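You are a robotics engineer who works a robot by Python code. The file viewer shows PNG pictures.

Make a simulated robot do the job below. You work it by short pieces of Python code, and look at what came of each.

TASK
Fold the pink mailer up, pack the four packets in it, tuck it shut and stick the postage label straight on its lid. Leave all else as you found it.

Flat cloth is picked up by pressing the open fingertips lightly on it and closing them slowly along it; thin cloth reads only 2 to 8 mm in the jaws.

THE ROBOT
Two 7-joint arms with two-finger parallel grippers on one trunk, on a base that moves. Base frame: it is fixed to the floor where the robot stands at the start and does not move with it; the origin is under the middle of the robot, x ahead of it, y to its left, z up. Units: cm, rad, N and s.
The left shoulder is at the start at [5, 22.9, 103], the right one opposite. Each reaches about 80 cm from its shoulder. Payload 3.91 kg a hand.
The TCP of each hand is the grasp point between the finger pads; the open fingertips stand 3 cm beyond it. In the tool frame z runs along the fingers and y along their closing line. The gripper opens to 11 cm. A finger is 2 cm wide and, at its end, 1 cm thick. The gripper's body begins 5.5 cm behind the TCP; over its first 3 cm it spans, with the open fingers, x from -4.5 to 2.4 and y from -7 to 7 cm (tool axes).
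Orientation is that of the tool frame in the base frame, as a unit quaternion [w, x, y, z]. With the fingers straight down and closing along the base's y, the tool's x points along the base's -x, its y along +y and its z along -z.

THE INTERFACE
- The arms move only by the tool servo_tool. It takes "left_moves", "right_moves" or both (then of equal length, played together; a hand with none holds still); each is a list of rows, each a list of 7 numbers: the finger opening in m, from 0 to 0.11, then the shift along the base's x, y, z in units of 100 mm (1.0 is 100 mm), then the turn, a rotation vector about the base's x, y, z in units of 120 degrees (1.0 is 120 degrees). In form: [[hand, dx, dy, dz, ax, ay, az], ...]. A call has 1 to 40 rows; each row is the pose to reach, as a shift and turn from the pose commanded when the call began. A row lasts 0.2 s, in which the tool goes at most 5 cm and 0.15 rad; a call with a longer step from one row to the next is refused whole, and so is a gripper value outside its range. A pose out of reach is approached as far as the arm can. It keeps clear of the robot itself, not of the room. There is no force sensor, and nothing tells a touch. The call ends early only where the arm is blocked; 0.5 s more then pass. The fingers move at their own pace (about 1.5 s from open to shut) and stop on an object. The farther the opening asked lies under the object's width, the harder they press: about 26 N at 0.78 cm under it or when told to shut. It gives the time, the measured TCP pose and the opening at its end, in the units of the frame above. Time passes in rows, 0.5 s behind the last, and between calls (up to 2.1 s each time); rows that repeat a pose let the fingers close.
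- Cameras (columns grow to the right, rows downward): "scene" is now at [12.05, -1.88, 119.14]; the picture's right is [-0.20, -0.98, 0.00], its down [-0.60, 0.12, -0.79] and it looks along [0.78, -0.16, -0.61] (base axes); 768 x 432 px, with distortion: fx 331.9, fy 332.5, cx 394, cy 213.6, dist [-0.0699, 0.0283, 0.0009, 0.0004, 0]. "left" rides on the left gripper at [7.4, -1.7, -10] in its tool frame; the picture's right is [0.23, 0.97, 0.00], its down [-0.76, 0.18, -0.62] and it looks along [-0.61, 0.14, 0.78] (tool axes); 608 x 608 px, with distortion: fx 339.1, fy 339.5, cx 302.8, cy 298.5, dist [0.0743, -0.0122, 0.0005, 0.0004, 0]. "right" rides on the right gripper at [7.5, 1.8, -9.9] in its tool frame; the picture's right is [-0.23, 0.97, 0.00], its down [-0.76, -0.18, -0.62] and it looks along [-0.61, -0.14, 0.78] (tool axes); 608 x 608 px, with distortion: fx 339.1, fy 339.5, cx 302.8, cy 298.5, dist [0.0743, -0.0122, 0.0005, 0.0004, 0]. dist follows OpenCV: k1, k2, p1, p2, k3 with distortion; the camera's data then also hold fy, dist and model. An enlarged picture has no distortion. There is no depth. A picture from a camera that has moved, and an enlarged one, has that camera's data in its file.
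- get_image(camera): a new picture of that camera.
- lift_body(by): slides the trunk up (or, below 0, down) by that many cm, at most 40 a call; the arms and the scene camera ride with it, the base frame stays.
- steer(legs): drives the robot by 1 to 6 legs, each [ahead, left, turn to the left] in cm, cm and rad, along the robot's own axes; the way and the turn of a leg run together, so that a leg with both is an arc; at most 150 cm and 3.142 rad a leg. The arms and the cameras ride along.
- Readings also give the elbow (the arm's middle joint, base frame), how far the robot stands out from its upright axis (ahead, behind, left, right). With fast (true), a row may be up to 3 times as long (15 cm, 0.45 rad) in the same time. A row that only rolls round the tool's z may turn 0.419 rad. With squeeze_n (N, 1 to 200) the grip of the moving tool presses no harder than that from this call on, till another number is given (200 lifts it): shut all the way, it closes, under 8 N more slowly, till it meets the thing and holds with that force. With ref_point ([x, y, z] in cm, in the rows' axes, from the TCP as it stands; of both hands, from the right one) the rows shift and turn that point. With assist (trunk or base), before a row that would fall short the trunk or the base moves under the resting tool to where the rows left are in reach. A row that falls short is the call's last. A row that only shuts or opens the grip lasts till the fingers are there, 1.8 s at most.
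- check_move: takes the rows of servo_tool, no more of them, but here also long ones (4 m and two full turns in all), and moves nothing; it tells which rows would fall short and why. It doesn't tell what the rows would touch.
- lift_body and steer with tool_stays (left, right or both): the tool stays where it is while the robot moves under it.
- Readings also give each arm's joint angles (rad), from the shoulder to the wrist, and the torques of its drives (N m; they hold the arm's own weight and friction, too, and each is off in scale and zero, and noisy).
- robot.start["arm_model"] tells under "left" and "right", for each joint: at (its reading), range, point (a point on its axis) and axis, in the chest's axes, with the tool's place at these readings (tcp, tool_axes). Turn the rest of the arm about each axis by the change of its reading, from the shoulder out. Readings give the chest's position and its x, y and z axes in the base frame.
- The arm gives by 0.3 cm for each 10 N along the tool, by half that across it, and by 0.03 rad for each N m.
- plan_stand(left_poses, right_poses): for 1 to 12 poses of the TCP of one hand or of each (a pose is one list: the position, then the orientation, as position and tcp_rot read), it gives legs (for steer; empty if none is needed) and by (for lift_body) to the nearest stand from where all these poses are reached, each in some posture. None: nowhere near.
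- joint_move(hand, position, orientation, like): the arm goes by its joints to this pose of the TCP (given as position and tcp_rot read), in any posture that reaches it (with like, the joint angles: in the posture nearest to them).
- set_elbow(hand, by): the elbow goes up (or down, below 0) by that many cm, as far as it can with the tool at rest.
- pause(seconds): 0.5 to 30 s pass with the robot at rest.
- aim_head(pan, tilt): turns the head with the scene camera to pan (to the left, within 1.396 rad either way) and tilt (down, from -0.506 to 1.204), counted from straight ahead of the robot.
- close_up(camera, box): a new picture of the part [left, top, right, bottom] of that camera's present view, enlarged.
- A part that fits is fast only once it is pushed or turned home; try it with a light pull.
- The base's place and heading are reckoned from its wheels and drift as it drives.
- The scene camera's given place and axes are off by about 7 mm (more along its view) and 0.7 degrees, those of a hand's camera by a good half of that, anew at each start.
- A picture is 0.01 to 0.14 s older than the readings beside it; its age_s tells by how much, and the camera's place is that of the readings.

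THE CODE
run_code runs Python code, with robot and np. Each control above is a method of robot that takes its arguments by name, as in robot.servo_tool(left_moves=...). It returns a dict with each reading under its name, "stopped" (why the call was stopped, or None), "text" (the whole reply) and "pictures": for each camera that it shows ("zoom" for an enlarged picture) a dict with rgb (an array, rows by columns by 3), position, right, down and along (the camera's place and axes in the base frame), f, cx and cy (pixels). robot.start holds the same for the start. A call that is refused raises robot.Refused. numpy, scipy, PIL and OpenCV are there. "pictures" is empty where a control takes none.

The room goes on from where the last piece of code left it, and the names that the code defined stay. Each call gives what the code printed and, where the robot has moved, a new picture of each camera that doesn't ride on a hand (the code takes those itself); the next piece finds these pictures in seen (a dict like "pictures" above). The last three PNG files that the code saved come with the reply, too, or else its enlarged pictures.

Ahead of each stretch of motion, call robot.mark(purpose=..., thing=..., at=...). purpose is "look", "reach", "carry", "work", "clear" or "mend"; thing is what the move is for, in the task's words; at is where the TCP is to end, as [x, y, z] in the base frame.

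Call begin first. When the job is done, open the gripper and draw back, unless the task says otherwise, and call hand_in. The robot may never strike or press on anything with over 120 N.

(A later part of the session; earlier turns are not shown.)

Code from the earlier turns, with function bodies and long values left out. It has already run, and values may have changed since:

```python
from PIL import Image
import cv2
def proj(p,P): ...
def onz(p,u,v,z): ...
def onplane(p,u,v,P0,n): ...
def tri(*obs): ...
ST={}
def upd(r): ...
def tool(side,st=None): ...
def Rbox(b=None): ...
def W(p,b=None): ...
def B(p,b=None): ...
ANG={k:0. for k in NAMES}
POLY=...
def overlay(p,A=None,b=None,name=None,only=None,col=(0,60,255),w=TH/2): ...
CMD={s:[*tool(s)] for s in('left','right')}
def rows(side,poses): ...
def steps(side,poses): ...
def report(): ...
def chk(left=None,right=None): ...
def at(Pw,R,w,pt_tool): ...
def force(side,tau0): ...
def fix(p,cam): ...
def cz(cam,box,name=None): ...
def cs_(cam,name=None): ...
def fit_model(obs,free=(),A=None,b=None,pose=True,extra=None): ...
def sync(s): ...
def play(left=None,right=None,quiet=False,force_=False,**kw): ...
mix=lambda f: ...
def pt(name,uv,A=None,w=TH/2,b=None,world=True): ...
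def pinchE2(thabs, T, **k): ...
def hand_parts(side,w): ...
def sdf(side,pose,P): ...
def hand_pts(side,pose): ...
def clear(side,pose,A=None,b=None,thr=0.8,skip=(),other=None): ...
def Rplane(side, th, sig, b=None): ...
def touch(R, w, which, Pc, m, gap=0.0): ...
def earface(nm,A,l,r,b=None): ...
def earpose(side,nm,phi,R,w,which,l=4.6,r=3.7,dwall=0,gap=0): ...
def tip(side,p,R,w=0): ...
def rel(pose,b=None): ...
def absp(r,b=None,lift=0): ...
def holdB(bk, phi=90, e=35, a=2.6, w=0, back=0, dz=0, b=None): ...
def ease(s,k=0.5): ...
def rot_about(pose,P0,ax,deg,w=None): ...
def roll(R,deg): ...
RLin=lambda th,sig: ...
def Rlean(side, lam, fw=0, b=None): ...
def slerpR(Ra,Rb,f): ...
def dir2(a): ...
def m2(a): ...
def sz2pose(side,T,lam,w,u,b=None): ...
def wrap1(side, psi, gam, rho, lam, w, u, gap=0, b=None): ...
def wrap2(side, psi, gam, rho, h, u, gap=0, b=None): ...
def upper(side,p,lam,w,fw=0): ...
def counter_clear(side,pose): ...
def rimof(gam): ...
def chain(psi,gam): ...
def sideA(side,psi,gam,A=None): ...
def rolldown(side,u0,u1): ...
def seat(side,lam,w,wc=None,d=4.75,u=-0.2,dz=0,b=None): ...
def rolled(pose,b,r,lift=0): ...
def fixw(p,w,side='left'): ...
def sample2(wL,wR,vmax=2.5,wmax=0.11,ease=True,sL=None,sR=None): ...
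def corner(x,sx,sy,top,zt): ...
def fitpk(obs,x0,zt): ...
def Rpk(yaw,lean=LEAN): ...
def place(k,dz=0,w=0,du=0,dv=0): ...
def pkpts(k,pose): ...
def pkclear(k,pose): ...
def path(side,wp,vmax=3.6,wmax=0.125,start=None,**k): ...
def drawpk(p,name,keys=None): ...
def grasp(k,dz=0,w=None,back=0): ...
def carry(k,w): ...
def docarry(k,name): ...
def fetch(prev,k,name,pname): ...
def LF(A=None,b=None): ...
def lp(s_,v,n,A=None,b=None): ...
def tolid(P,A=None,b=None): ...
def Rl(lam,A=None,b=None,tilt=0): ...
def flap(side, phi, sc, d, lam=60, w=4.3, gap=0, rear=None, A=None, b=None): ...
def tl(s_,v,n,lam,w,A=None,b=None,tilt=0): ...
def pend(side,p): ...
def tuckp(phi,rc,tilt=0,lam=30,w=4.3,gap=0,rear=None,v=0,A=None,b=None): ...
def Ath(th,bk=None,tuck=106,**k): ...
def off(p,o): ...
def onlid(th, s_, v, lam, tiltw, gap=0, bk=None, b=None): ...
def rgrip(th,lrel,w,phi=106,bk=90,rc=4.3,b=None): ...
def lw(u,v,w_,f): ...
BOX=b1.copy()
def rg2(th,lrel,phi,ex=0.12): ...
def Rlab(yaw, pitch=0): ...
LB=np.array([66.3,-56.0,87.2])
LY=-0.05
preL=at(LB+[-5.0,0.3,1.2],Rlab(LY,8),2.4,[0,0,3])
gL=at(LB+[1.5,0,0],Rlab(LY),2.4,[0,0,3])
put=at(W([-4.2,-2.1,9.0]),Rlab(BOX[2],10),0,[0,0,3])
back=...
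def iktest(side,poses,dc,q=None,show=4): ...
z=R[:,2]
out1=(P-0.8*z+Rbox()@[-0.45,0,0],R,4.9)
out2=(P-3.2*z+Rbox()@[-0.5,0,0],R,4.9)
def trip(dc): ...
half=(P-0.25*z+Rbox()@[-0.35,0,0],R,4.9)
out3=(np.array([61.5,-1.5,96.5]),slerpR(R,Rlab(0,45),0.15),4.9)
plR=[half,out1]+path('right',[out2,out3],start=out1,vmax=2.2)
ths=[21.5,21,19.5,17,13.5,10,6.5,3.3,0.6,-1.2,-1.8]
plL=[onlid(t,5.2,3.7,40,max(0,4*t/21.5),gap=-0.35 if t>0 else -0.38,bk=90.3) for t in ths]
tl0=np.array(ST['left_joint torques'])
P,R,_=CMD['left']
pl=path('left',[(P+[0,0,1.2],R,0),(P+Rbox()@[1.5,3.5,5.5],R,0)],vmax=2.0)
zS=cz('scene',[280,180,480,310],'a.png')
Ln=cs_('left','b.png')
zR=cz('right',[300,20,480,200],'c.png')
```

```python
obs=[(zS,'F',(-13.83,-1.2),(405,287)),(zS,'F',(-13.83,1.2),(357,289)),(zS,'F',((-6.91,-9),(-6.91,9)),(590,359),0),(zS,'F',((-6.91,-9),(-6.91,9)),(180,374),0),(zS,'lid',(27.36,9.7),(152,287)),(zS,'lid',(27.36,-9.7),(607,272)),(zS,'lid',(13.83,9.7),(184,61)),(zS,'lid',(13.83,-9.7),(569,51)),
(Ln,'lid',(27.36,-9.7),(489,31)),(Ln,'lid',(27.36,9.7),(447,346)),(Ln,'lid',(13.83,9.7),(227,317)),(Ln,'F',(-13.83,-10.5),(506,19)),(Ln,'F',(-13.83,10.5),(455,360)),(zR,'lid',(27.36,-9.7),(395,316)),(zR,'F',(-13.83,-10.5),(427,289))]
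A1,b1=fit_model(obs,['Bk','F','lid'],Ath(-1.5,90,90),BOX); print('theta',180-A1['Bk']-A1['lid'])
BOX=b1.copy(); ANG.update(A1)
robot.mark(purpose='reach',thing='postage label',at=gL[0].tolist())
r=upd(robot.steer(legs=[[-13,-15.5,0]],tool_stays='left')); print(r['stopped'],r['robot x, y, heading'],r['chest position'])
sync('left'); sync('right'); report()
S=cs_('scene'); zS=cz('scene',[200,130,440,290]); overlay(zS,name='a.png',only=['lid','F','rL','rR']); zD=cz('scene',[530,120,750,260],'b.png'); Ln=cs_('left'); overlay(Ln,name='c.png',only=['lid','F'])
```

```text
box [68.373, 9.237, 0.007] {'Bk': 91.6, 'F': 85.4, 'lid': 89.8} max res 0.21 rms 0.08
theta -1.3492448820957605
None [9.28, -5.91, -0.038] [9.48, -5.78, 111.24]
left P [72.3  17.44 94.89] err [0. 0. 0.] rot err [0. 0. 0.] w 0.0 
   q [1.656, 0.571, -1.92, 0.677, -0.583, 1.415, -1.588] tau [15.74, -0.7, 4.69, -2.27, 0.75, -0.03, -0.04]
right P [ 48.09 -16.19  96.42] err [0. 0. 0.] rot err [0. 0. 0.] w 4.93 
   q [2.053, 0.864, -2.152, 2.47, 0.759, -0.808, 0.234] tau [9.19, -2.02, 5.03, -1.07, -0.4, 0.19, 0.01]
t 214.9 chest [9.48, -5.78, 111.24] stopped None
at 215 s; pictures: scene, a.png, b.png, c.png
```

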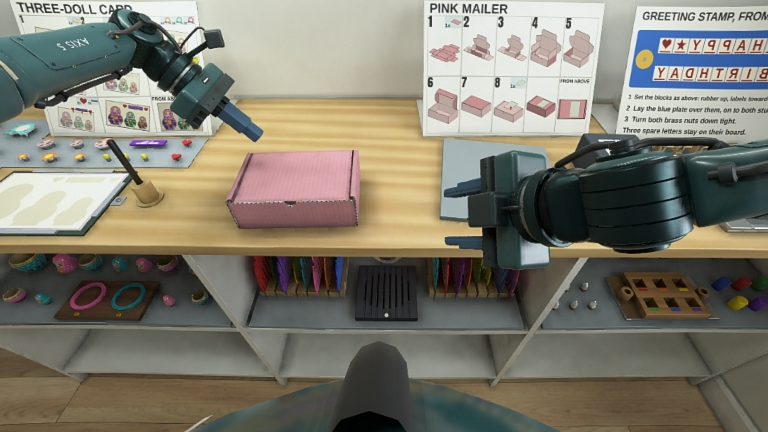

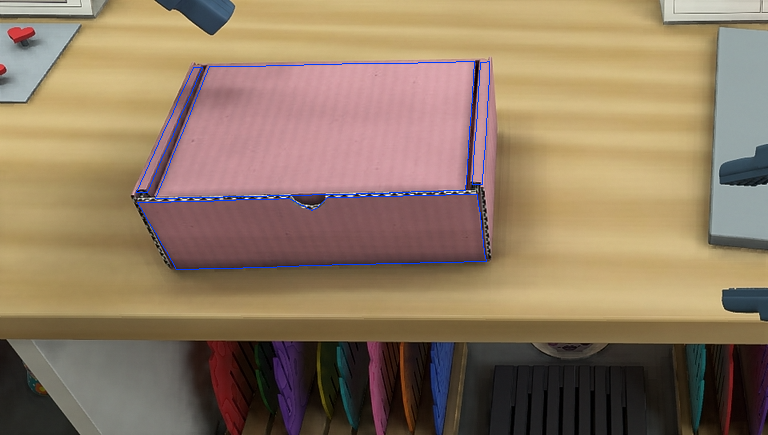

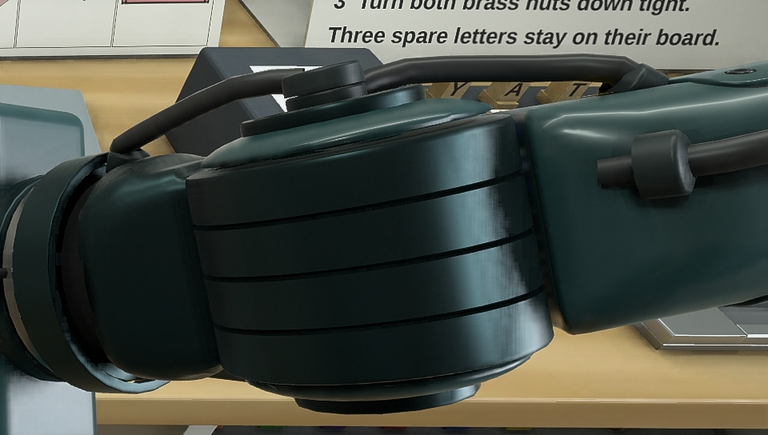

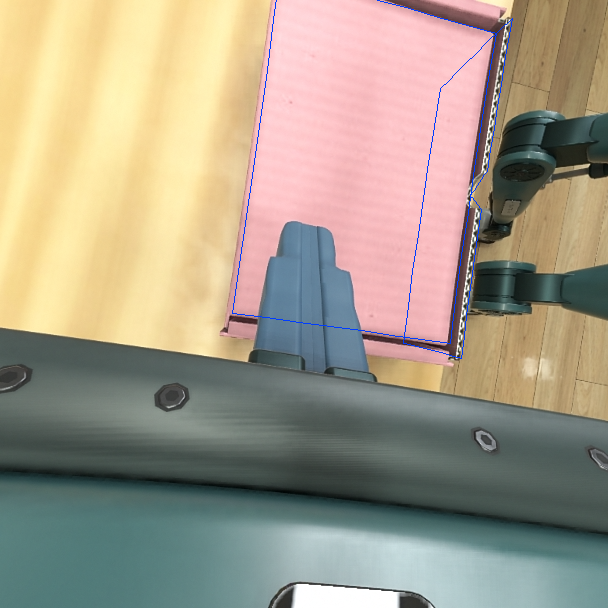

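```python
zC=cz('scene',[520,85,600,130],'a.png')
Image.fromarray(np.asarray(zC['rgb']).astype(np.uint8)).crop((340,110,680,370)).resize((1020,780),Image.LANCZOS).save('b.png')
```

```text
at 215 s; pictures: a.png, b.png
```

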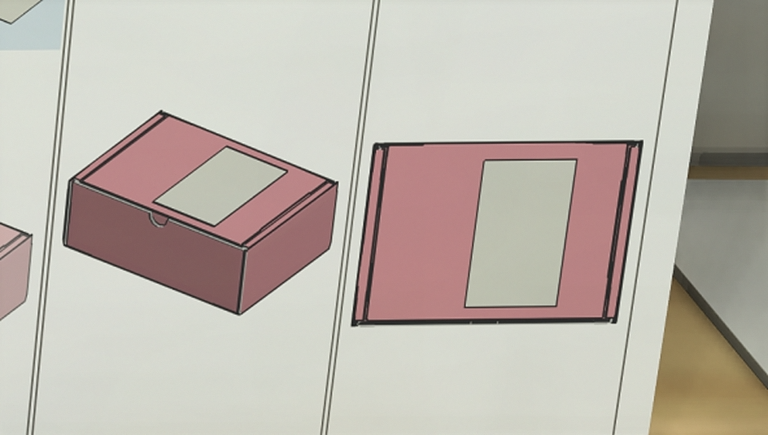

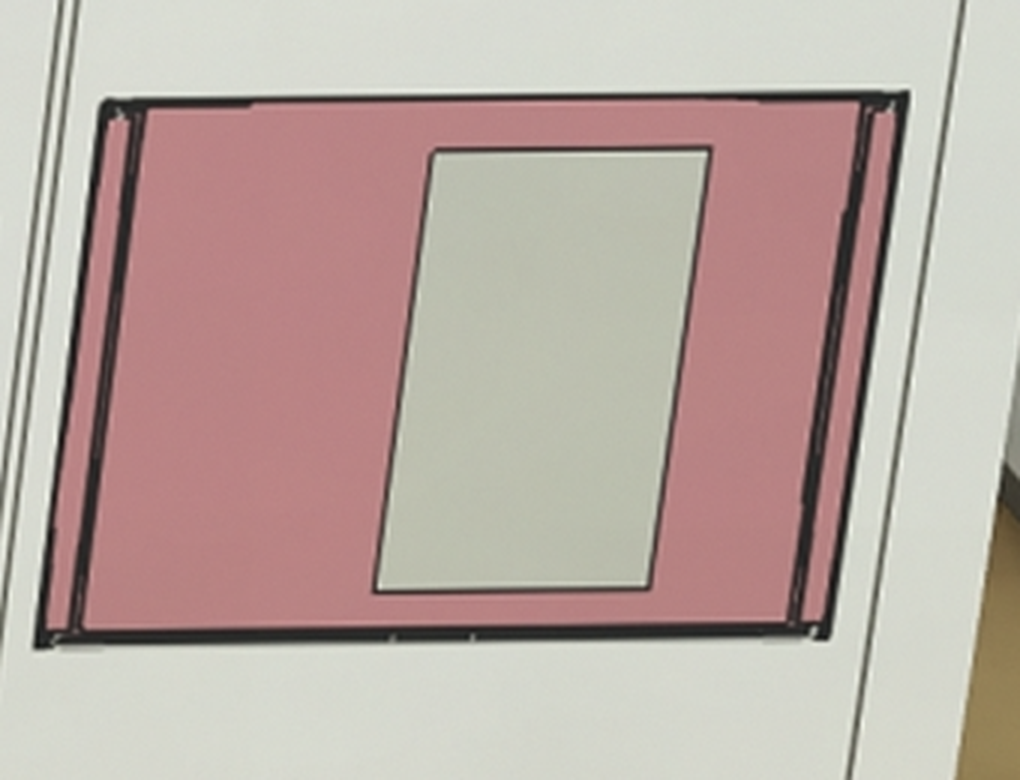

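```python
H=cv2.getPerspectiveTransform(np.float32([(104,100),(907,93),(828,638),(37,646)]),np.float32([(7.06,10.96),(7.06,-10.96),(-7.06,-10.96),(-7.06,10.96)]))
LC=cv2.perspectiveTransform(np.float32([[(433,151),(711,148),(649,589),(375,591)]]),H)[0]; print(LC.round(2),LC.mean(0))
preL=at(LB+[-4.5,0.3,0.6],Rlab(LY,5),2.4,[0,0,3])
P,R,_=CMD['right']
wp=[at([57.5,-30,92.0],slerpR(R,preL[1],0.55),2.4,[0,0,3]),at([60,-47,89.5],Rlab(LY,10),2.4,[0,0,3]),preL]
pl=path('right',wp); print(len(pl),[hand_pts('right',p)[:,2].min().round(1) for p in pl]); chk(right=pl+[gL]+back[::2])
```

```text
[[ 5.68  1.8 ]
 [ 5.7  -5.81]
 [-5.72 -5.79]
 [-5.7   1.79]] [-0.01 -2.  ]
14 [np.float64(92.3), np.float64(91.9), np.float64(91.5), np.float64(91.0), np.float64(90.4), np.float64(89.8), np.float64(88.7), np.float64(87.5), np.float64(86.4), np.float64(85.4), np.float64(84.6), np.float64(83.9), np.float64(83.3), np.float64(82.9)]
every row is in reach
at 215 s; pictures: scene
```

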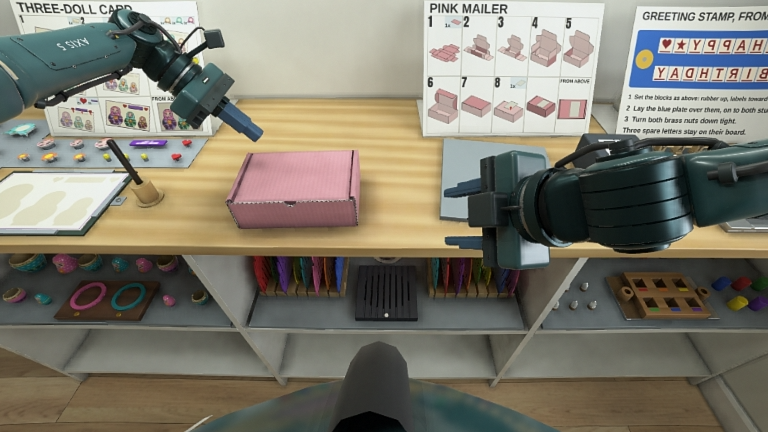

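```python
play(right=pl)
Rn=cs_('right','a.png'); zD=cz('scene',[550,120,690,210],'b.png'); zR=cz('right',[150,130,450,430],'c.png')
```

```text
left P [72.28 17.43 94.92] err [-0.02 -0.01  0.03] rot err [-0. -0.  0.] w 0.0 
   q [1.658, 0.571, -1.92, 0.679, -0.583, 1.417, -1.587] tau [16.23, -1.01, 4.77, -3.13, 0.71, 0.05, -0.05]
right P [ 58.93 -55.6   88.21] err [ 0.11 -0.05  0.15] rot err [ 0.   -0.    0.01] w 2.43 
   q [1.401, 1.45, -2.108, 1.719, -1.169, -0.677, 1.155] tau [7.21, 1.26, 5.73, 0.16, -0.13, -0.93, -0.04]
t 218.0 chest [9.45, -5.79, 111.2] stopped None
at 218 s; pictures: scene, a.png, b.png, c.png
```

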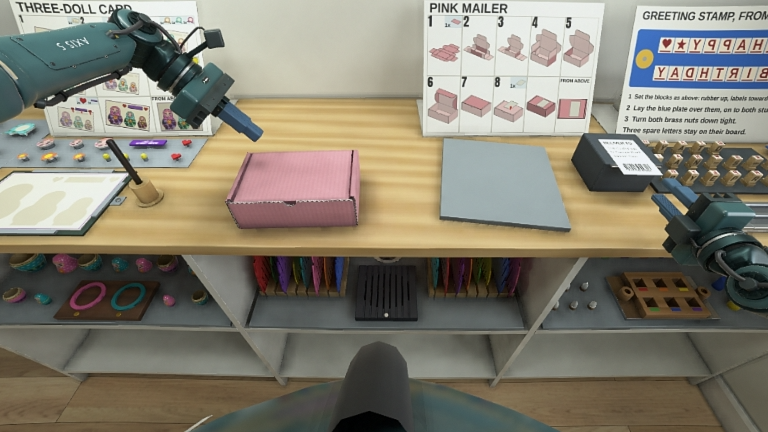

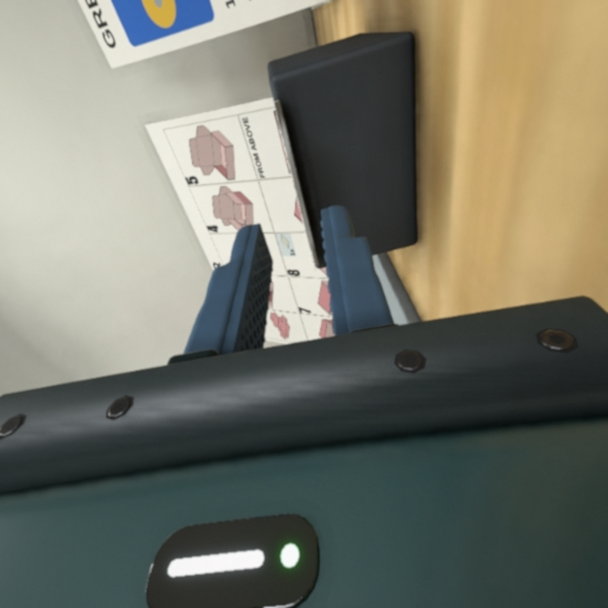

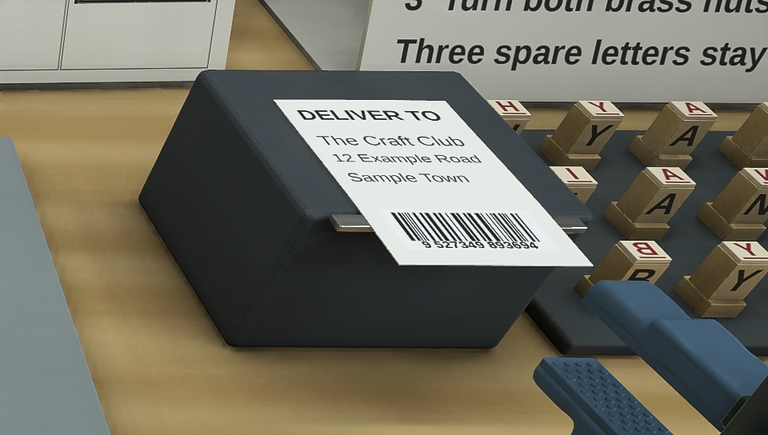

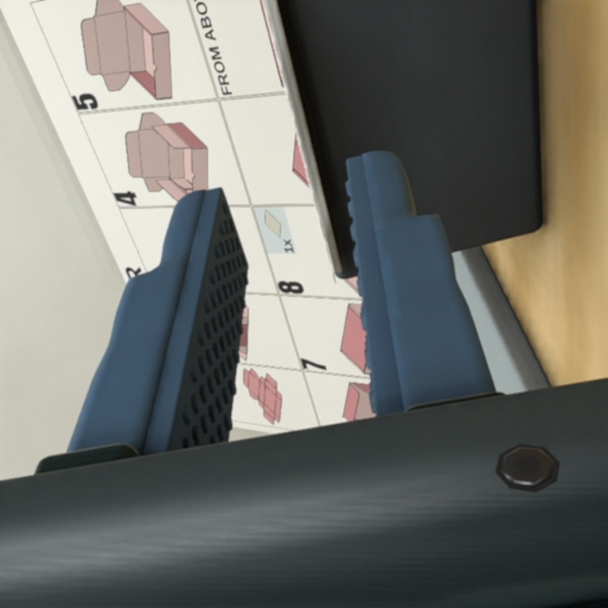

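```python
z6=cz('right',[240,70,360,290],'a.png')
print('cam',Rn['position'])
for z in(87.2,87.6,88.0):
    C=np.array([onz(zD,*p,z) for p in((274,100),(456,101),(594,266),(399,265))]); print(z,C[:,:2].round(2).tolist(),'size',np.linalg.norm(C[0]-C[3]).round(2),np.linalg.norm(C[1]-C[2]).round(2),np.linalg.norm(C[0]-C[1]).round(2),np.linalg.norm(C[2]-C[3]).round(2),'yaw',np.arctan2(*(C[0]+C[1]-C[2]-C[3])[[1,0]]).round(3),np.arctan2(*((C[0]+C[3]-C[1]-C[2])[:2]*[-1,1])).round(3)); print('   ',proj(z6,C).round(0).tolist())
print('dispenser foot',onz(zD,229,348,80),onz(zD,494,349,80),tri((zD,494,349),(Rn,414,33)),tri((zD,229,348),(Rn,416,243)))
```

```text
cam [ 48.37 -61.94  87.27]
87.2 [[78.36, -52.34], [78.08, -60.52], [66.43, -59.47], [66.71, -51.74]] size 11.67 11.69 8.18 7.73 yaw -0.071 -0.035
    [[308.0, 327.0], [235.0, 26.0], [263.0, 135.0], [356.0, 521.0]]
87.6 [[77.76, -51.86], [77.47, -59.96], [65.95, -58.92], [66.22, -51.27]] size 11.55 11.57 8.1 7.65 yaw -0.071 -0.035
    [[300.0, 351.0], [226.0, 56.0], [250.0, 181.0], [345.0, 555.0]]
88.0 [[77.15, -51.39], [76.87, -59.39], [65.48, -58.37], [65.74, -50.8]] size 11.43 11.44 8.01 7.57 yaw -0.071 -0.035
    [[293.0, 376.0], [218.0, 87.0], [236.0, 228.0], [334.0, 589.0]]
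dispenser foot [ 69.87 -49.58  80.  ] [ 69.47 -61.36  80.  ] (array([ 69.22, -61.07,  80.22]), [0.02, 0.02]) (array([ 69.68, -49.41,  80.23]), [0.04, 0.04])
at 218 s; pictures: a.png
```

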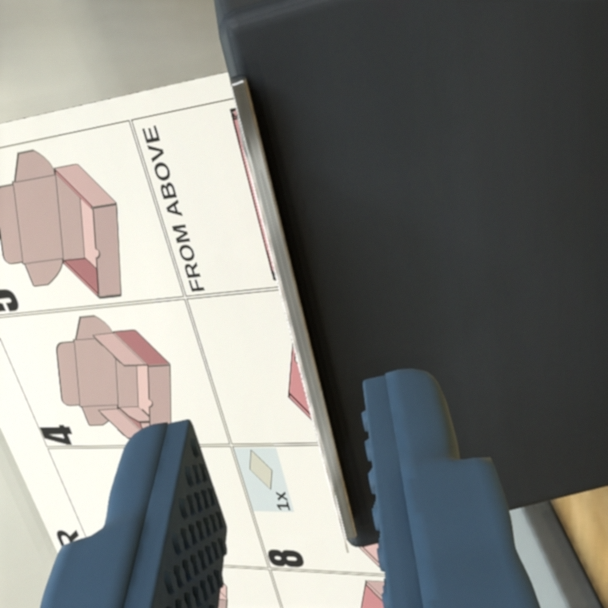

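```python
NL,_e=tri((zD,399,265),(z6,346,551)); print(NL,_e); zl=NL[2]
NR=onz(zD,594,266,zl); bar=[onz(zD,339,229,zl-0.1),onz(zD,587,231,zl-0.1)]; print(NR,bar,tri((zD,339,231),(z6,355,543)))
LY=-0.036; LB=(NL+NR)/2; print(LB)
f=np.array([np.cos(LY),np.sin(LY),0])
gL=at(LB+1.5*f+[0,0,-0.1],Rlab(LY),2.4,[0,0,3])
pl=path('right',[at(LB-1.2*f+[0,0,-0.05],Rlab(LY,1),2.4,[0,0,3]),gL],vmax=1.5); print(len(pl),[counter_clear('right',p) for p in pl],hand_pts('right',gL)[:,2].min())
play(right=pl)
Rn=cs_('right','a.png'); zD2=cz('scene',[590,130,690,200],'b.png'); zR=cz('right',[220,90,420,340],'c.png')
```

```text
[ 66.28 -51.33  87.56] [0.0, 0.0]
[ 66.01 -58.98  87.56] [array([ 68.72, -50.23,  87.46]), array([ 68.32, -60.22,  87.46])] (array([ 68.59, -50.15,  87.39]), [0.06, 0.06])
[ 66.14 -55.15  87.56]
5 [None, None, None, None, None] 81.65746601291204
left P [72.29 17.44 94.92] err [-0.01  0.    0.03] rot err [-0. -0.  0.] w 0.0 
   q [1.658, 0.571, -1.92, 0.679, -0.583, 1.415, -1.587] tau [15.51, -0.57, 5.15, -2.47, 0.77, 0.03, -0.05]
right P [ 64.72 -55.3   87.58] err [ 0.08 -0.2   0.12] rot err [0. 0. 0.] w 2.43 
   q [1.335, 1.244, -2.072, 1.492, -1.197, -0.768, 1.274] tau [9.97, 2.77, 5.84, -0.61, -0.07, -0.84, -0.03]
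t 219.5 chest [9.46, -5.79, 111.21] stopped None
at 219 s; pictures: scene, a.png, b.png, c.png
```

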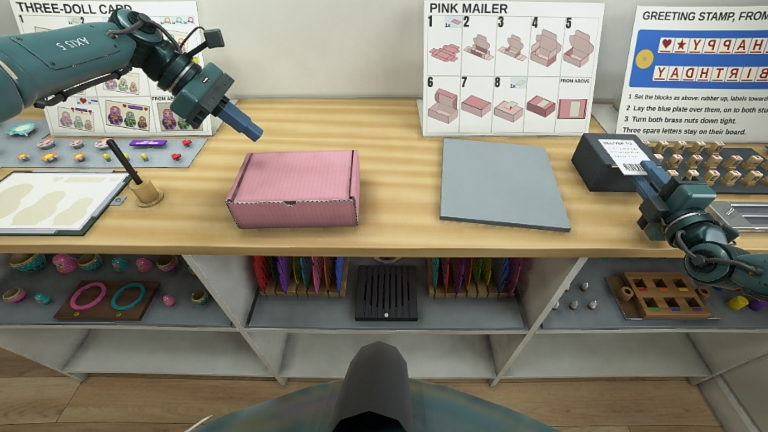

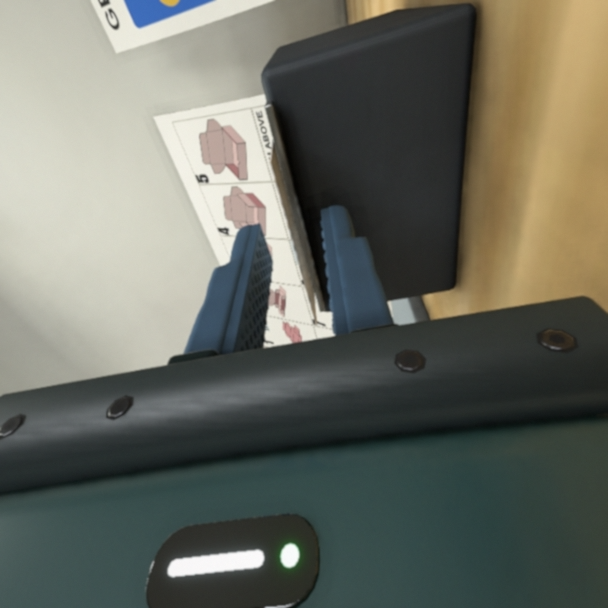

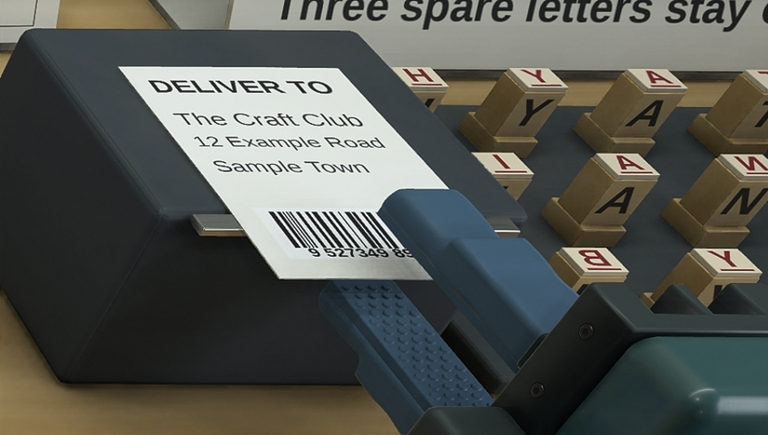

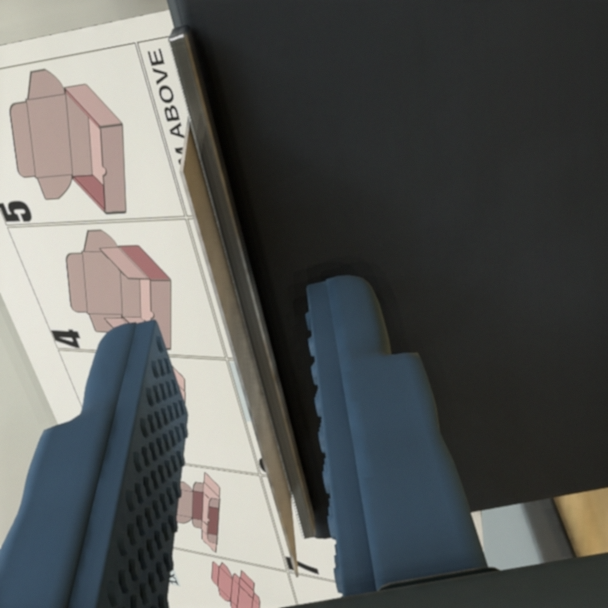

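```python
print(tri((zD2,279,278),(zR,297,577)),tool('right')[0]+tool('right')[1]@[0,0,3])
LAB0=np.array([onz(zD2,*p,zl) for p in((119,68),(337,68),(279,278))]); print(LAB0.round(2))
g0=(gL[0],gL[1],0)
robot.mark(purpose='carry',thing='postage label',at=put[0].tolist())
play(right=[g0],quiet=True); print(ST['right_width']); tr0=np.array(ST['right_joint torques'])
play(right=[off(g0,-0.1*f+[0,0,0.3]),off(g0,-0.3*f+[0,0,0.8]),off(g0,-0.6*f+[0,0,1.4])])
print(force('right',tr0))
Rn=cs_('right','a.png'); zD3=cz('scene',[590,130,690,200],'b.png'); zR=cz('right',[220,60,420,340],'c.png')
```

```text
(array([ 66.32, -51.34,  87.53]), [0.0, 0.0]) [ 67.72 -55.4   87.57]
[[ 77.74 -51.87  87.56]
 [ 77.55 -59.47  87.56]
 [ 66.29 -51.32  87.56]]
0.03
left P [72.27 17.44 94.93] err [-0.03  0.    0.04] rot err [-0. -0.  0.] w 0.0 
   q [1.658, 0.571, -1.92, 0.677, -0.583, 1.417, -1.588] tau [15.65, -1.4, 4.85, -2.65, 0.64, -0.03, -0.08]
right P [ 63.99 -55.16  88.97] err [-0.05 -0.08  0.11] rot err [0. 0. 0.] w 0.02 
   q [1.36, 1.293, -2.058, 1.55, -1.187, -0.738, 1.237] tau [9.31, 1.67, 5.89, -0.63, -0.24, -0.83, 0.02]
t 221.1 chest [9.44, -5.79, 111.21] stopped None
[-0.2  -0.32  0.08]
at 221 s; pictures: scene, a.png, b.png, c.png
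```

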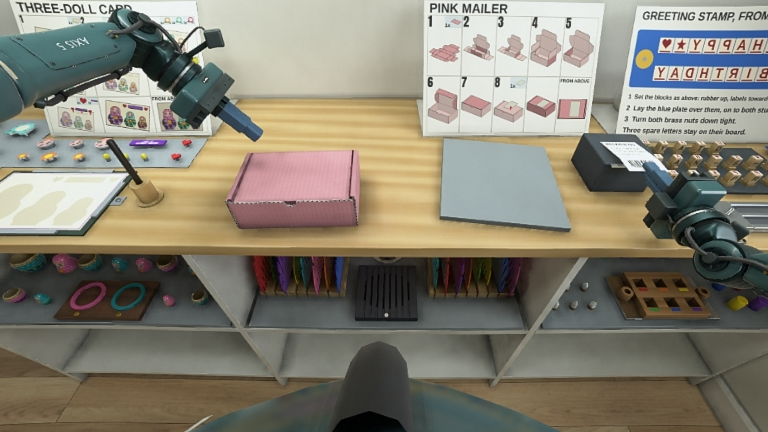

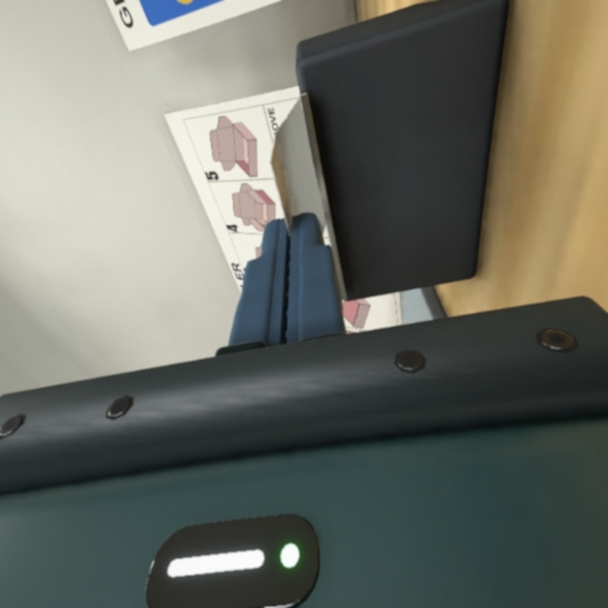

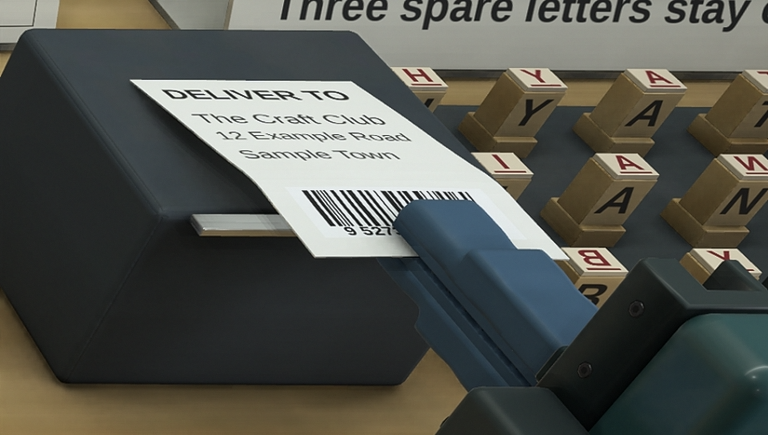

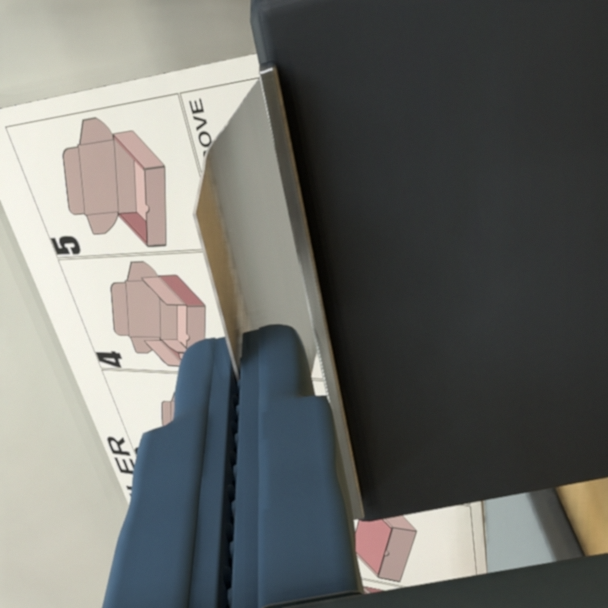

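```python
wp=[at(LB+0.2*f+[0,0,4.2],Rlab(LY,0),0,[0,0,3]),at(LB-1.2*f+[0,3.0,7.3],Rlab(LY,0),0,[0,0,3]),at([64.0,-38,95.5],Rlab(LY,0),0,[0,0,3])]
pl=path('right',wp,vmax=2.6); print(len(pl)); 
chk(right=pl+path('right',[at([64,-12,95.5],Rlab(0,0),0,[0,0,3]),at(W([-4.2,-2,14]),Rlab(BOX[2],0),0,[0,0,3]),at(W([-4.2,-2,9]),Rlab(BOX[2],5),0,[0,0,3])],start=pl[-1]))
play(right=pl)
Rn=cs_('right','a.png'); S=cs_('scene'); c=proj(S,tool('right')[0][None]+[7,0,0])[0]; zD3=cz('scene',[c[0]-70,c[1]-45,c[0]+70,c[1]+45],'b.png')
```

```text
10
every row is in reach
left P [72.28 17.43 94.94] err [-0.02 -0.01  0.05] rot err [-0. -0.  0.] w 0.0 
   q [1.658, 0.571, -1.92, 0.679, -0.583, 1.417, -1.587] tau [15.57, -0.51, 5.19, -2.3, 0.78, -0.01, -0.12]
right P [ 61.09 -37.89  95.69] err [0.09 0.   0.19] rot err [0. 0. 0.] w 0.02 
   q [1.491, 1.22, -2.042, 2.11, -0.614, -1.035, 0.527] tau [8.61, 0.17, 6.03, 0.62, -0.72, -0.38, 0.04]
t 223.5 chest [9.45, -5.79, 111.2] stopped None
at 224 s; pictures: scene, a.png, b.png
```

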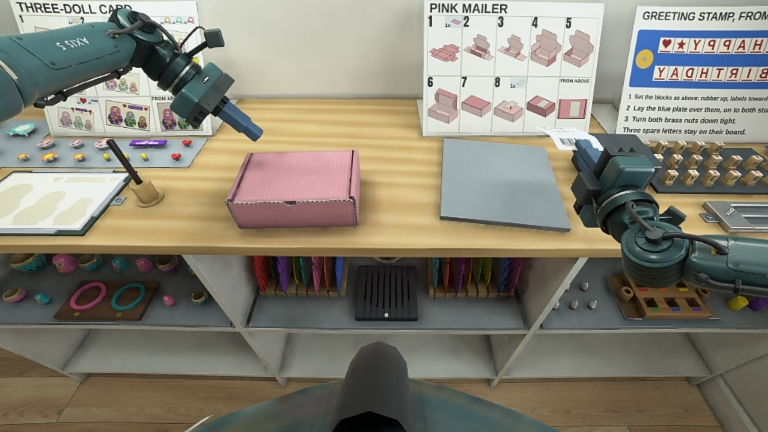

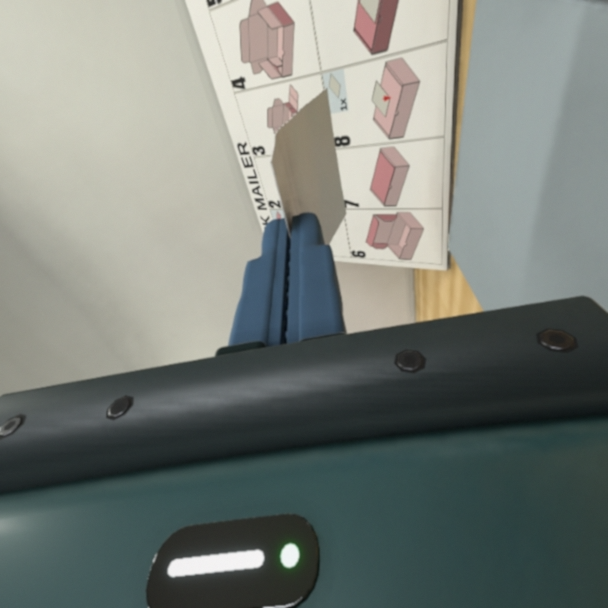

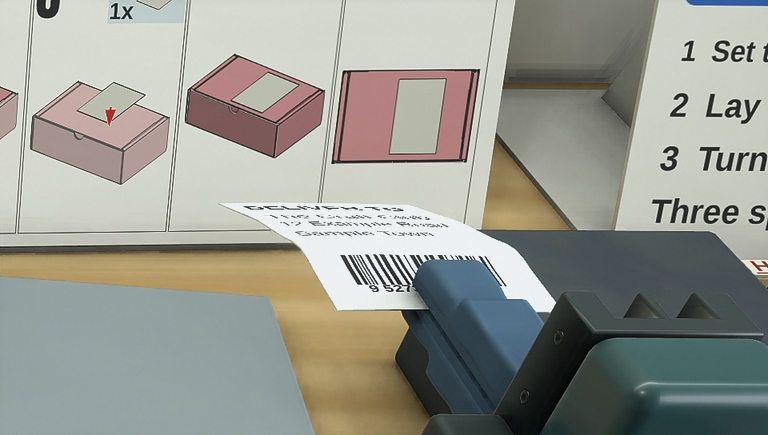

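```python
zR=cz('right',[245,75,385,255],'a.png'); c=proj(S,tool('right')[0][None]+[7,0,-1])[0]; zD4=cz('scene',[c[0]-40,c[1]-22,c[0]+36,c[1]+21],'b.png')
```

```text
at 224 s; pictures: a.png, b.png
```

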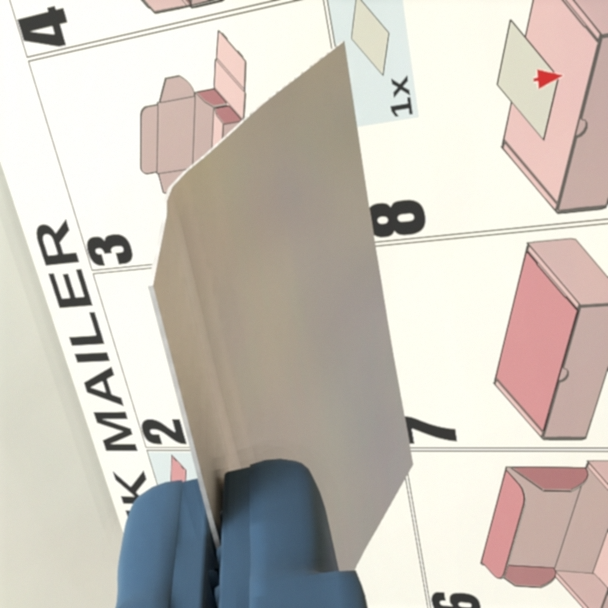

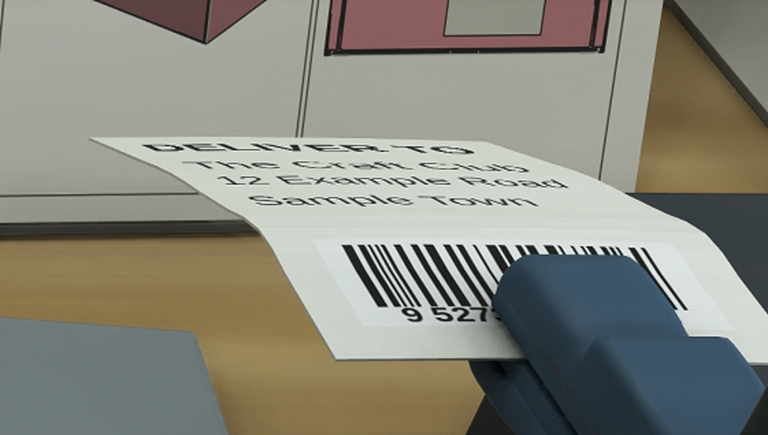

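```python
P,R,_=tool('right')
FLc,e1=tri((zD4,89,138),(zR,413,463)); FRc,e2=tri((zD4,486,142),(zR,344,42)); H1R,e3=tri((zD4,700,231),(zR,174,185))
T=lambda X:((X-P)@R).round(2)
print('far left',T(FLc),e1,'far right',T(FRc),e2,'hinge right',T(H1R),e3,np.linalg.norm(FLc-FRc))
n=R[:,1]
for nm,p,px in(('near left',zD4,(335,360)),('near edge',zD4,(760,365)),('hinge left',zD4,(262,232)),('hinge right',zD4,(700,231))): print(nm,T(onplane(p,*px,P,n)))
print(R.round(3))
```

```text
far left [-3.79  2.54 12.34] [0.1, 0.1] far right [ 3.77  2.54 12.27] [0.12, 0.12] hinge right [3.74 0.04 5.29] [0.09, 0.09] 7.558503375296281
near left [-3.78 -0.    1.46]
near edge [ 3.08 -0.    1.39]
hinge left [-3.69 -0.    5.23]
hinge right [3.82 0.   5.34]
[[-0.04 -0.    1.  ]
 [-1.    0.   -0.04]
 [ 0.   -1.   -0.  ]]
at 224 s; pictures: none, as the robot has not moved
```

```python
BOX=np.array([68.5,9.3,0.007])
def hov(u_far,v,h_far,pitch,yaw=None):
    R=Rlab(BOX[2]+0.005 if yaw is None else yaw,pitch); return at(W([u_far,v,7.2+h_far]),R,0,[0,2.5,12.3])
hv=hov(5.7,-2.0,1.4,4)
pl=path('right',[at([64.2,-15,95.0],Rlab(-0.01,2),0,[0,0,3]),off(hv,np.array([0,-4,1.3])),hv],vmax=3.2); print(len(pl),B(hv[0]),[clear('right',p,other=CMD['left']) for p in pl[-4:]])
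play(right=pl)
Rn=cs_('right','a.png'); zS=cz('scene',[215,125,375,235],'b.png'); Ln=cs_('left','c.png')
```

```text
17 [-6.4  -2.06 11.95] [[], [], [], []]
left P [72.28 17.43 94.93] err [-0.02 -0.01  0.04] rot err [-0. -0.  0.] w 0.0 
   q [1.656, 0.571, -1.92, 0.677, -0.583, 1.415, -1.588] tau [15.04, -1.54, 5.17, -2.68, 0.77, 0.04, -0.08]
right P [62.06  7.09 92.16] err [-0.06 -0.1   0.21] rot err [ 0.   -0.01  0.01] w 0.02 
   q [1.232, -0.183, -1.815, 1.377, -0.234, -1.569, 0.234] tau [12.59, -2.87, 5.69, 0.64, -0.85, -0.09, -0.01]
t 227.4 chest [9.38, -5.78, 111.17] stopped None
at 227 s; pictures: scene, a.png, b.png, c.png
```

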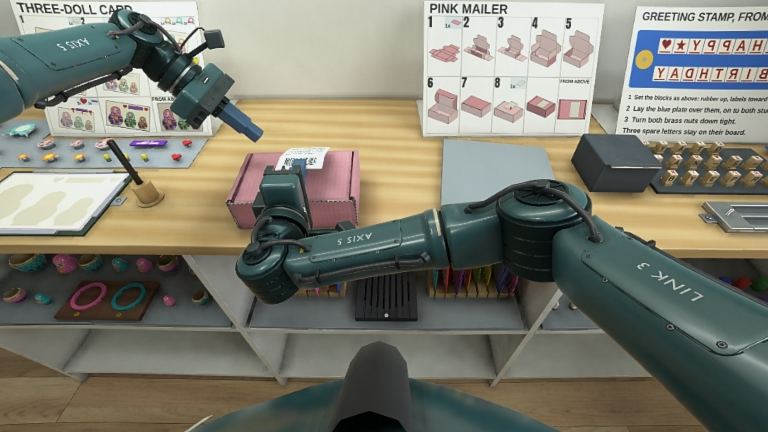

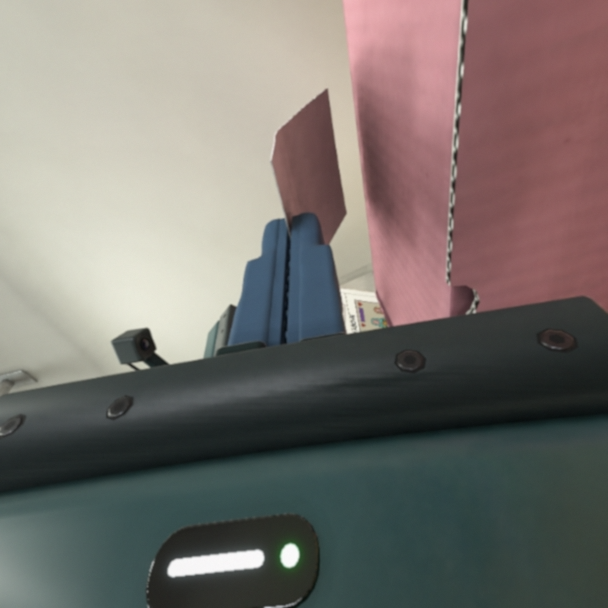

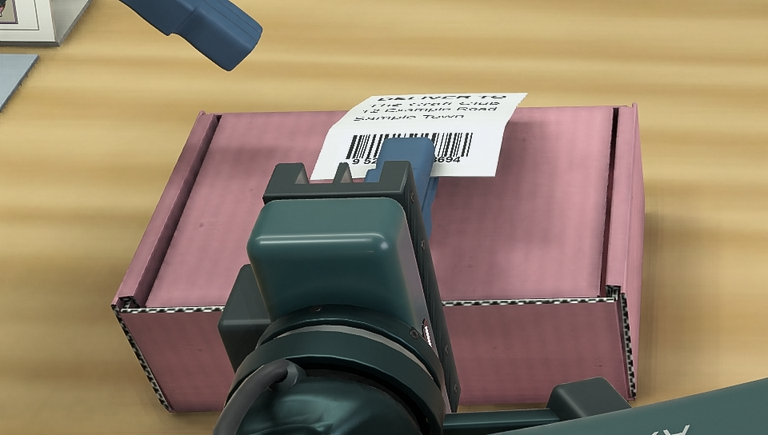

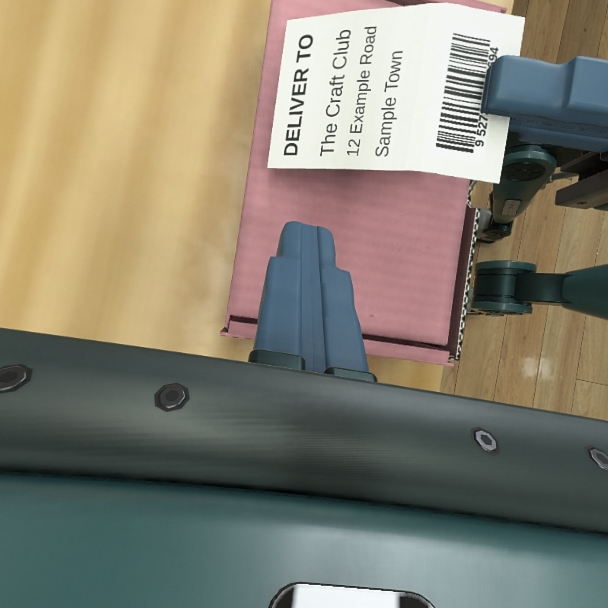

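```python
obs=[(zS,'lid',(27.36,9.7),(146,303)),(zS,'lid',(27.36,-9.7),(600,295)),(zS,'lid',(13.83,9.7),(221,114)),(zS,'lid',(13.83,-9.7),(612,108)),(zS,'F',((-13.83,-9),(-13.83,-2)),(520,301)),(zS,'F',((-13.83,9),(-13.83,2)),(180,309)),(zS,'F',((-6.91,-9),(-6.91,9)),(190,412),0),
(Ln,'lid',(27.36,9.7),(447,347)),(Ln,'lid',(13.83,9.7),(229,315)),(Ln,'F',(-13.83,10.5),(455,360)),(Ln,'lid',((13.83,-9),(13.83,9)),(271,3),0.05),(Ln,'F',(-13.83,1.2),(478,210)),
(Rn,'F',(-13.83,-1.2),(448,283)),(Rn,'F',((-13.83,-9),(-13.83,-2)),(465,5)),(Rn,'lid',((13.83,-9),(13.83,9)),(344,5),0),(Rn,'lid',((13.83,-9),(13.83,9)),(375,285),0)]
A1,b1=fit_model(obs,['Bk','F','lid'],ANG,BOX); print('theta',180-A1['Bk']-A1['lid'])
c={'FL':tri((zS,369,96),(Ln,268,168),(Rn,346,211)),'FR':tri((zS,528,93),(Ln,287,20),(Rn,328,89)),'NL':tri((zS,310,180),(Ln,500,183)),'NR':tri((zS,495,177),(Ln,525,17))}
for k,(X,e) in c.items(): print(k,B(X,b1).round(2),e)
for a,b_ in(('FL','FR'),('NL','NR')): d=B(c[a][0],b1)-B(c[b_][0],b1); print('edge skew deg',np.degrees(-d[0]/d[1]).round(2))
d=B(c['FL'][0]+c['FR'][0]-c['NL'][0]-c['NR'][0]+W([0,0,0],b1),b1); print('axis skew deg',np.degrees(d[1]/d[0]).round(2))
print('lid corners',B(pt('lid',POLY['lid'],A1,0,b1),b1).round(2))
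```

```text
box [68.567, 9.346, 0.006] {'Bk': 91.4, 'F': 86.0, 'lid': 89.6} max res 0.17 rms 0.06
theta -0.9561309413214332
FL [5.7  1.77 8.77] [0.14, 0.05, 0.1]
FR [ 5.76 -5.8   8.73] [0.04, 0.09, 0.12]
NL [-5.06  1.68 12.07] [0.03, 0.03]
NR [-5.01 -5.93 12.01] [0.04, 0.04]
edge skew deg 0.43
edge skew deg 0.41
axis skew deg 0.57
lid corners [[ 6.74 -9.7   7.22]
 [-6.79 -9.7   6.99]
 [-6.79  9.7   6.99]
 [ 6.74  9.7   7.22]]
at 227 s; pictures: none, as the robot has not moved
```

```python
BOX=b1.copy(); ANG.update(A1)
Pa,Ra,_=tool('right'); yaw_act=np.arctan2(Ra[1,2],Ra[0,2]); Rc=CMD['right'][1]; yaw_cmd=np.arctan2(Rc[1,2],Rc[0,2]); print(yaw_act,yaw_cmd)
Hc=CMD['right'][0]+Rc@[0,0,5.27]                      # commanded hinge point
Hm=W([-5.035+3.83,-2.125+0.04,12.04-0.27]); dH=Hc-Hm; print('cmd - seen',dH.round(2))
def lay(hh,pitch,du=0):
    u=5.68-np.sqrt(7.54**2-min(hh,3.0)**2)+du; return at(W([u,-2.0,7.09+hh])+dH,Rlab(yaw_cmd-0.008,pitch),0,[0,0,5.27])
wR=[lay(4.0,4),lay(3.1,4.5),lay(2.3,7),lay(1.6,10),lay(1.0,14),lay(0.62,17)]
TH_=180-ANG['Bk']-ANG['lid']
def press(u,gap,v=-2.0,lam=22): return onlid(TH_,6.74-u+0.6,v,lam,0,gap=gap,bk=ANG['Bk'])
P,R,_=CMD['left']; e=press(3.8,2.6)
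wL=path('left',[(0.5*(P+e[0])+[0,0,0.9],slerpR(R,e[1],0.5),0),e],vmax=2.0); print(len(wL),steps('right',wR),[clear('right',p,thr=0.6,other=e) for p in wR])
play(left=wL,right=wR)
Rn=cs_('right','a.png'); zS=cz('scene',[215,125,375,235],'b.png'); Ln=cs_('left','c.png')
```

```text
0.01705864946008017 0.011999999999999927
cmd - seen [ 0.    0.   -0.19]
6 (np.float64(0.8541439818465058), np.float64(0.06981317007977317)) [[], [], [], [], ['F/fin+ 0.58', 'lid/tip+ 0.47'], ['F/fin+ 0.48', 'lid/tip+ 0.27', 'tuck/fin+ 0.50']]
left P [72.55  7.76 92.95] err [0.22 0.13 0.17] rot err [-0. -0. -0.] w 0.0 
   q [1.745, 0.37, -2.054, 0.838, -0.791, 1.23, -1.241] tau [16.13, -1.27, 5.82, -3.62, 0.43, -0.05, 0.03]
right P [61.85  7.31 89.  ] err [ 0.14 -0.01 -0.07] rot err [ 0.   -0.01 -0.  ] w 0.02 
   q [1.206, -0.182, -1.742, 1.372, -0.051, -1.524, 0.161] tau [12.48, -3.01, 5.6, 1.49, -0.85, -0.12, 0.02]
t 229.7 chest [9.4, -5.56, 111.24] stopped None
at 230 s; pictures: scene, a.png, b.png, c.png
```

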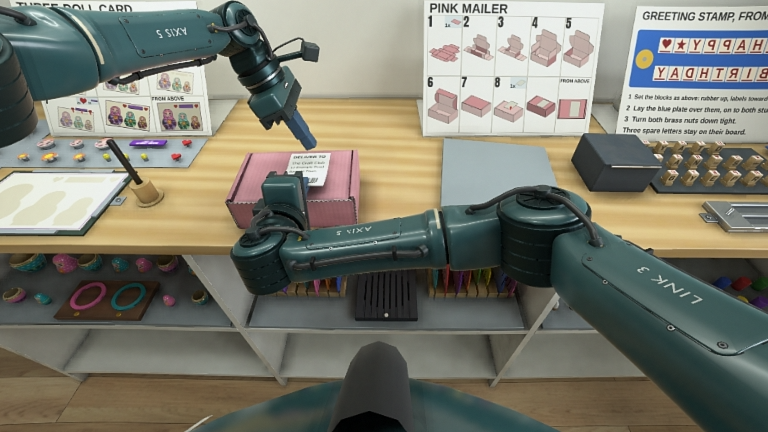

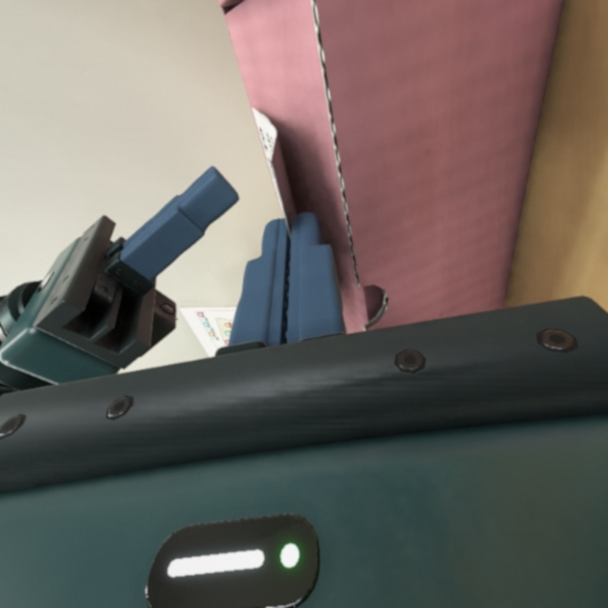

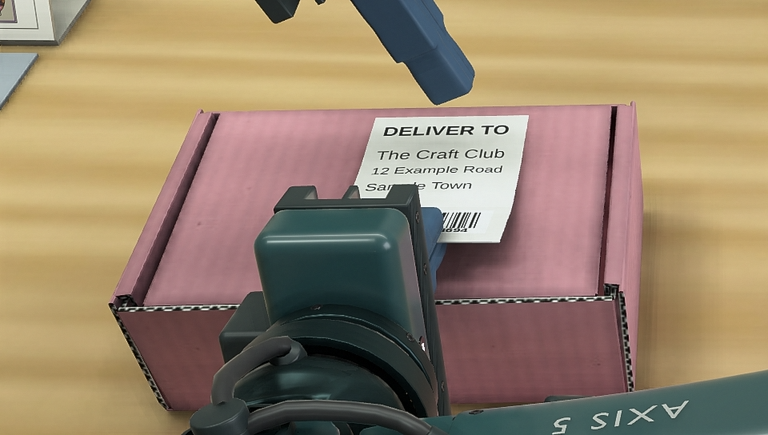

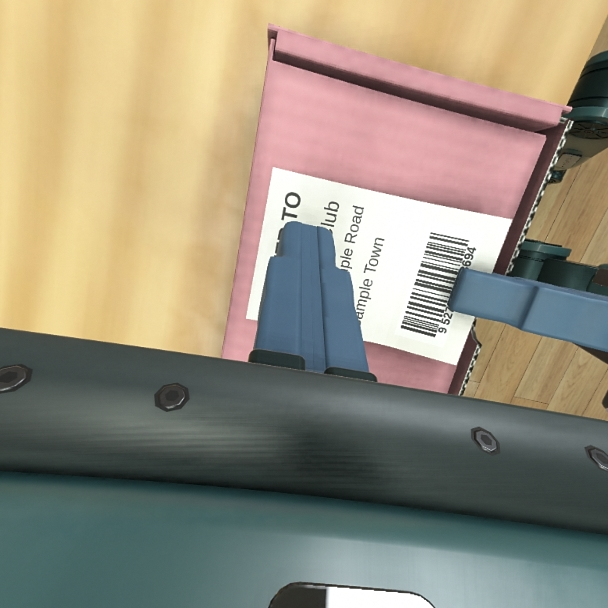

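```python
obs=[(zS,'lid',(27.36,9.7),(143,302)),(zS,'lid',(27.36,-9.7),(597,294)),(zS,'lid',(13.83,9.7),(219,113)),(zS,'lid',(13.83,-9.7),(611,107)),(Ln,'lid',(13.83,-9.7),(274,61)),(Ln,'lid',(27.36,-9.7),(546,135)),(Ln,'lid',((13.83,-9),(13.83,9)),(222,355),0.05),(Ln,'lid',((27.36,-9),(27.36,9)),(449,391),0.05)]
_,b2=fit_model(obs,[],ANG,BOX)
o,es,ev,en=LF(ANG,b2); top=o-0.17*en
for nm,p,px in(('FL',zS,(376,118)),('FR',zS,(529,115)),('FL',Ln,(246,318)),('FR',Ln,(273,167))): print(nm,B(onplane(p,*px,top,en),b2).round(2))
X,e=tri((zS,501,242),(Ln,513,219)); print('NR',B(X,b2).round(2),e); print('left tip',B(tool('left')[0]+tool('left')[1]@[-0.88,0,2.88],b2).round(2),'right tip underside',B(tool('right')[0]+tool('right')[1]@[0,1,3],b2).round(2))
```

```text
box [68.517, 9.334, 0.003] {} max res 0.22 rms 0.07
FL [5.96 1.95 7.22]
FR [ 5.99 -5.65  7.23]
FL [5.91 2.02 7.22]
FR [ 5.89 -5.65  7.22]
NR [-5.44 -5.68  8.74] [0.05, 0.05]
left tip [ 4.03 -1.86  9.95] right tip underside [-4.08 -2.    7.18]
at 230 s; pictures: none, as the robot has not moved
```

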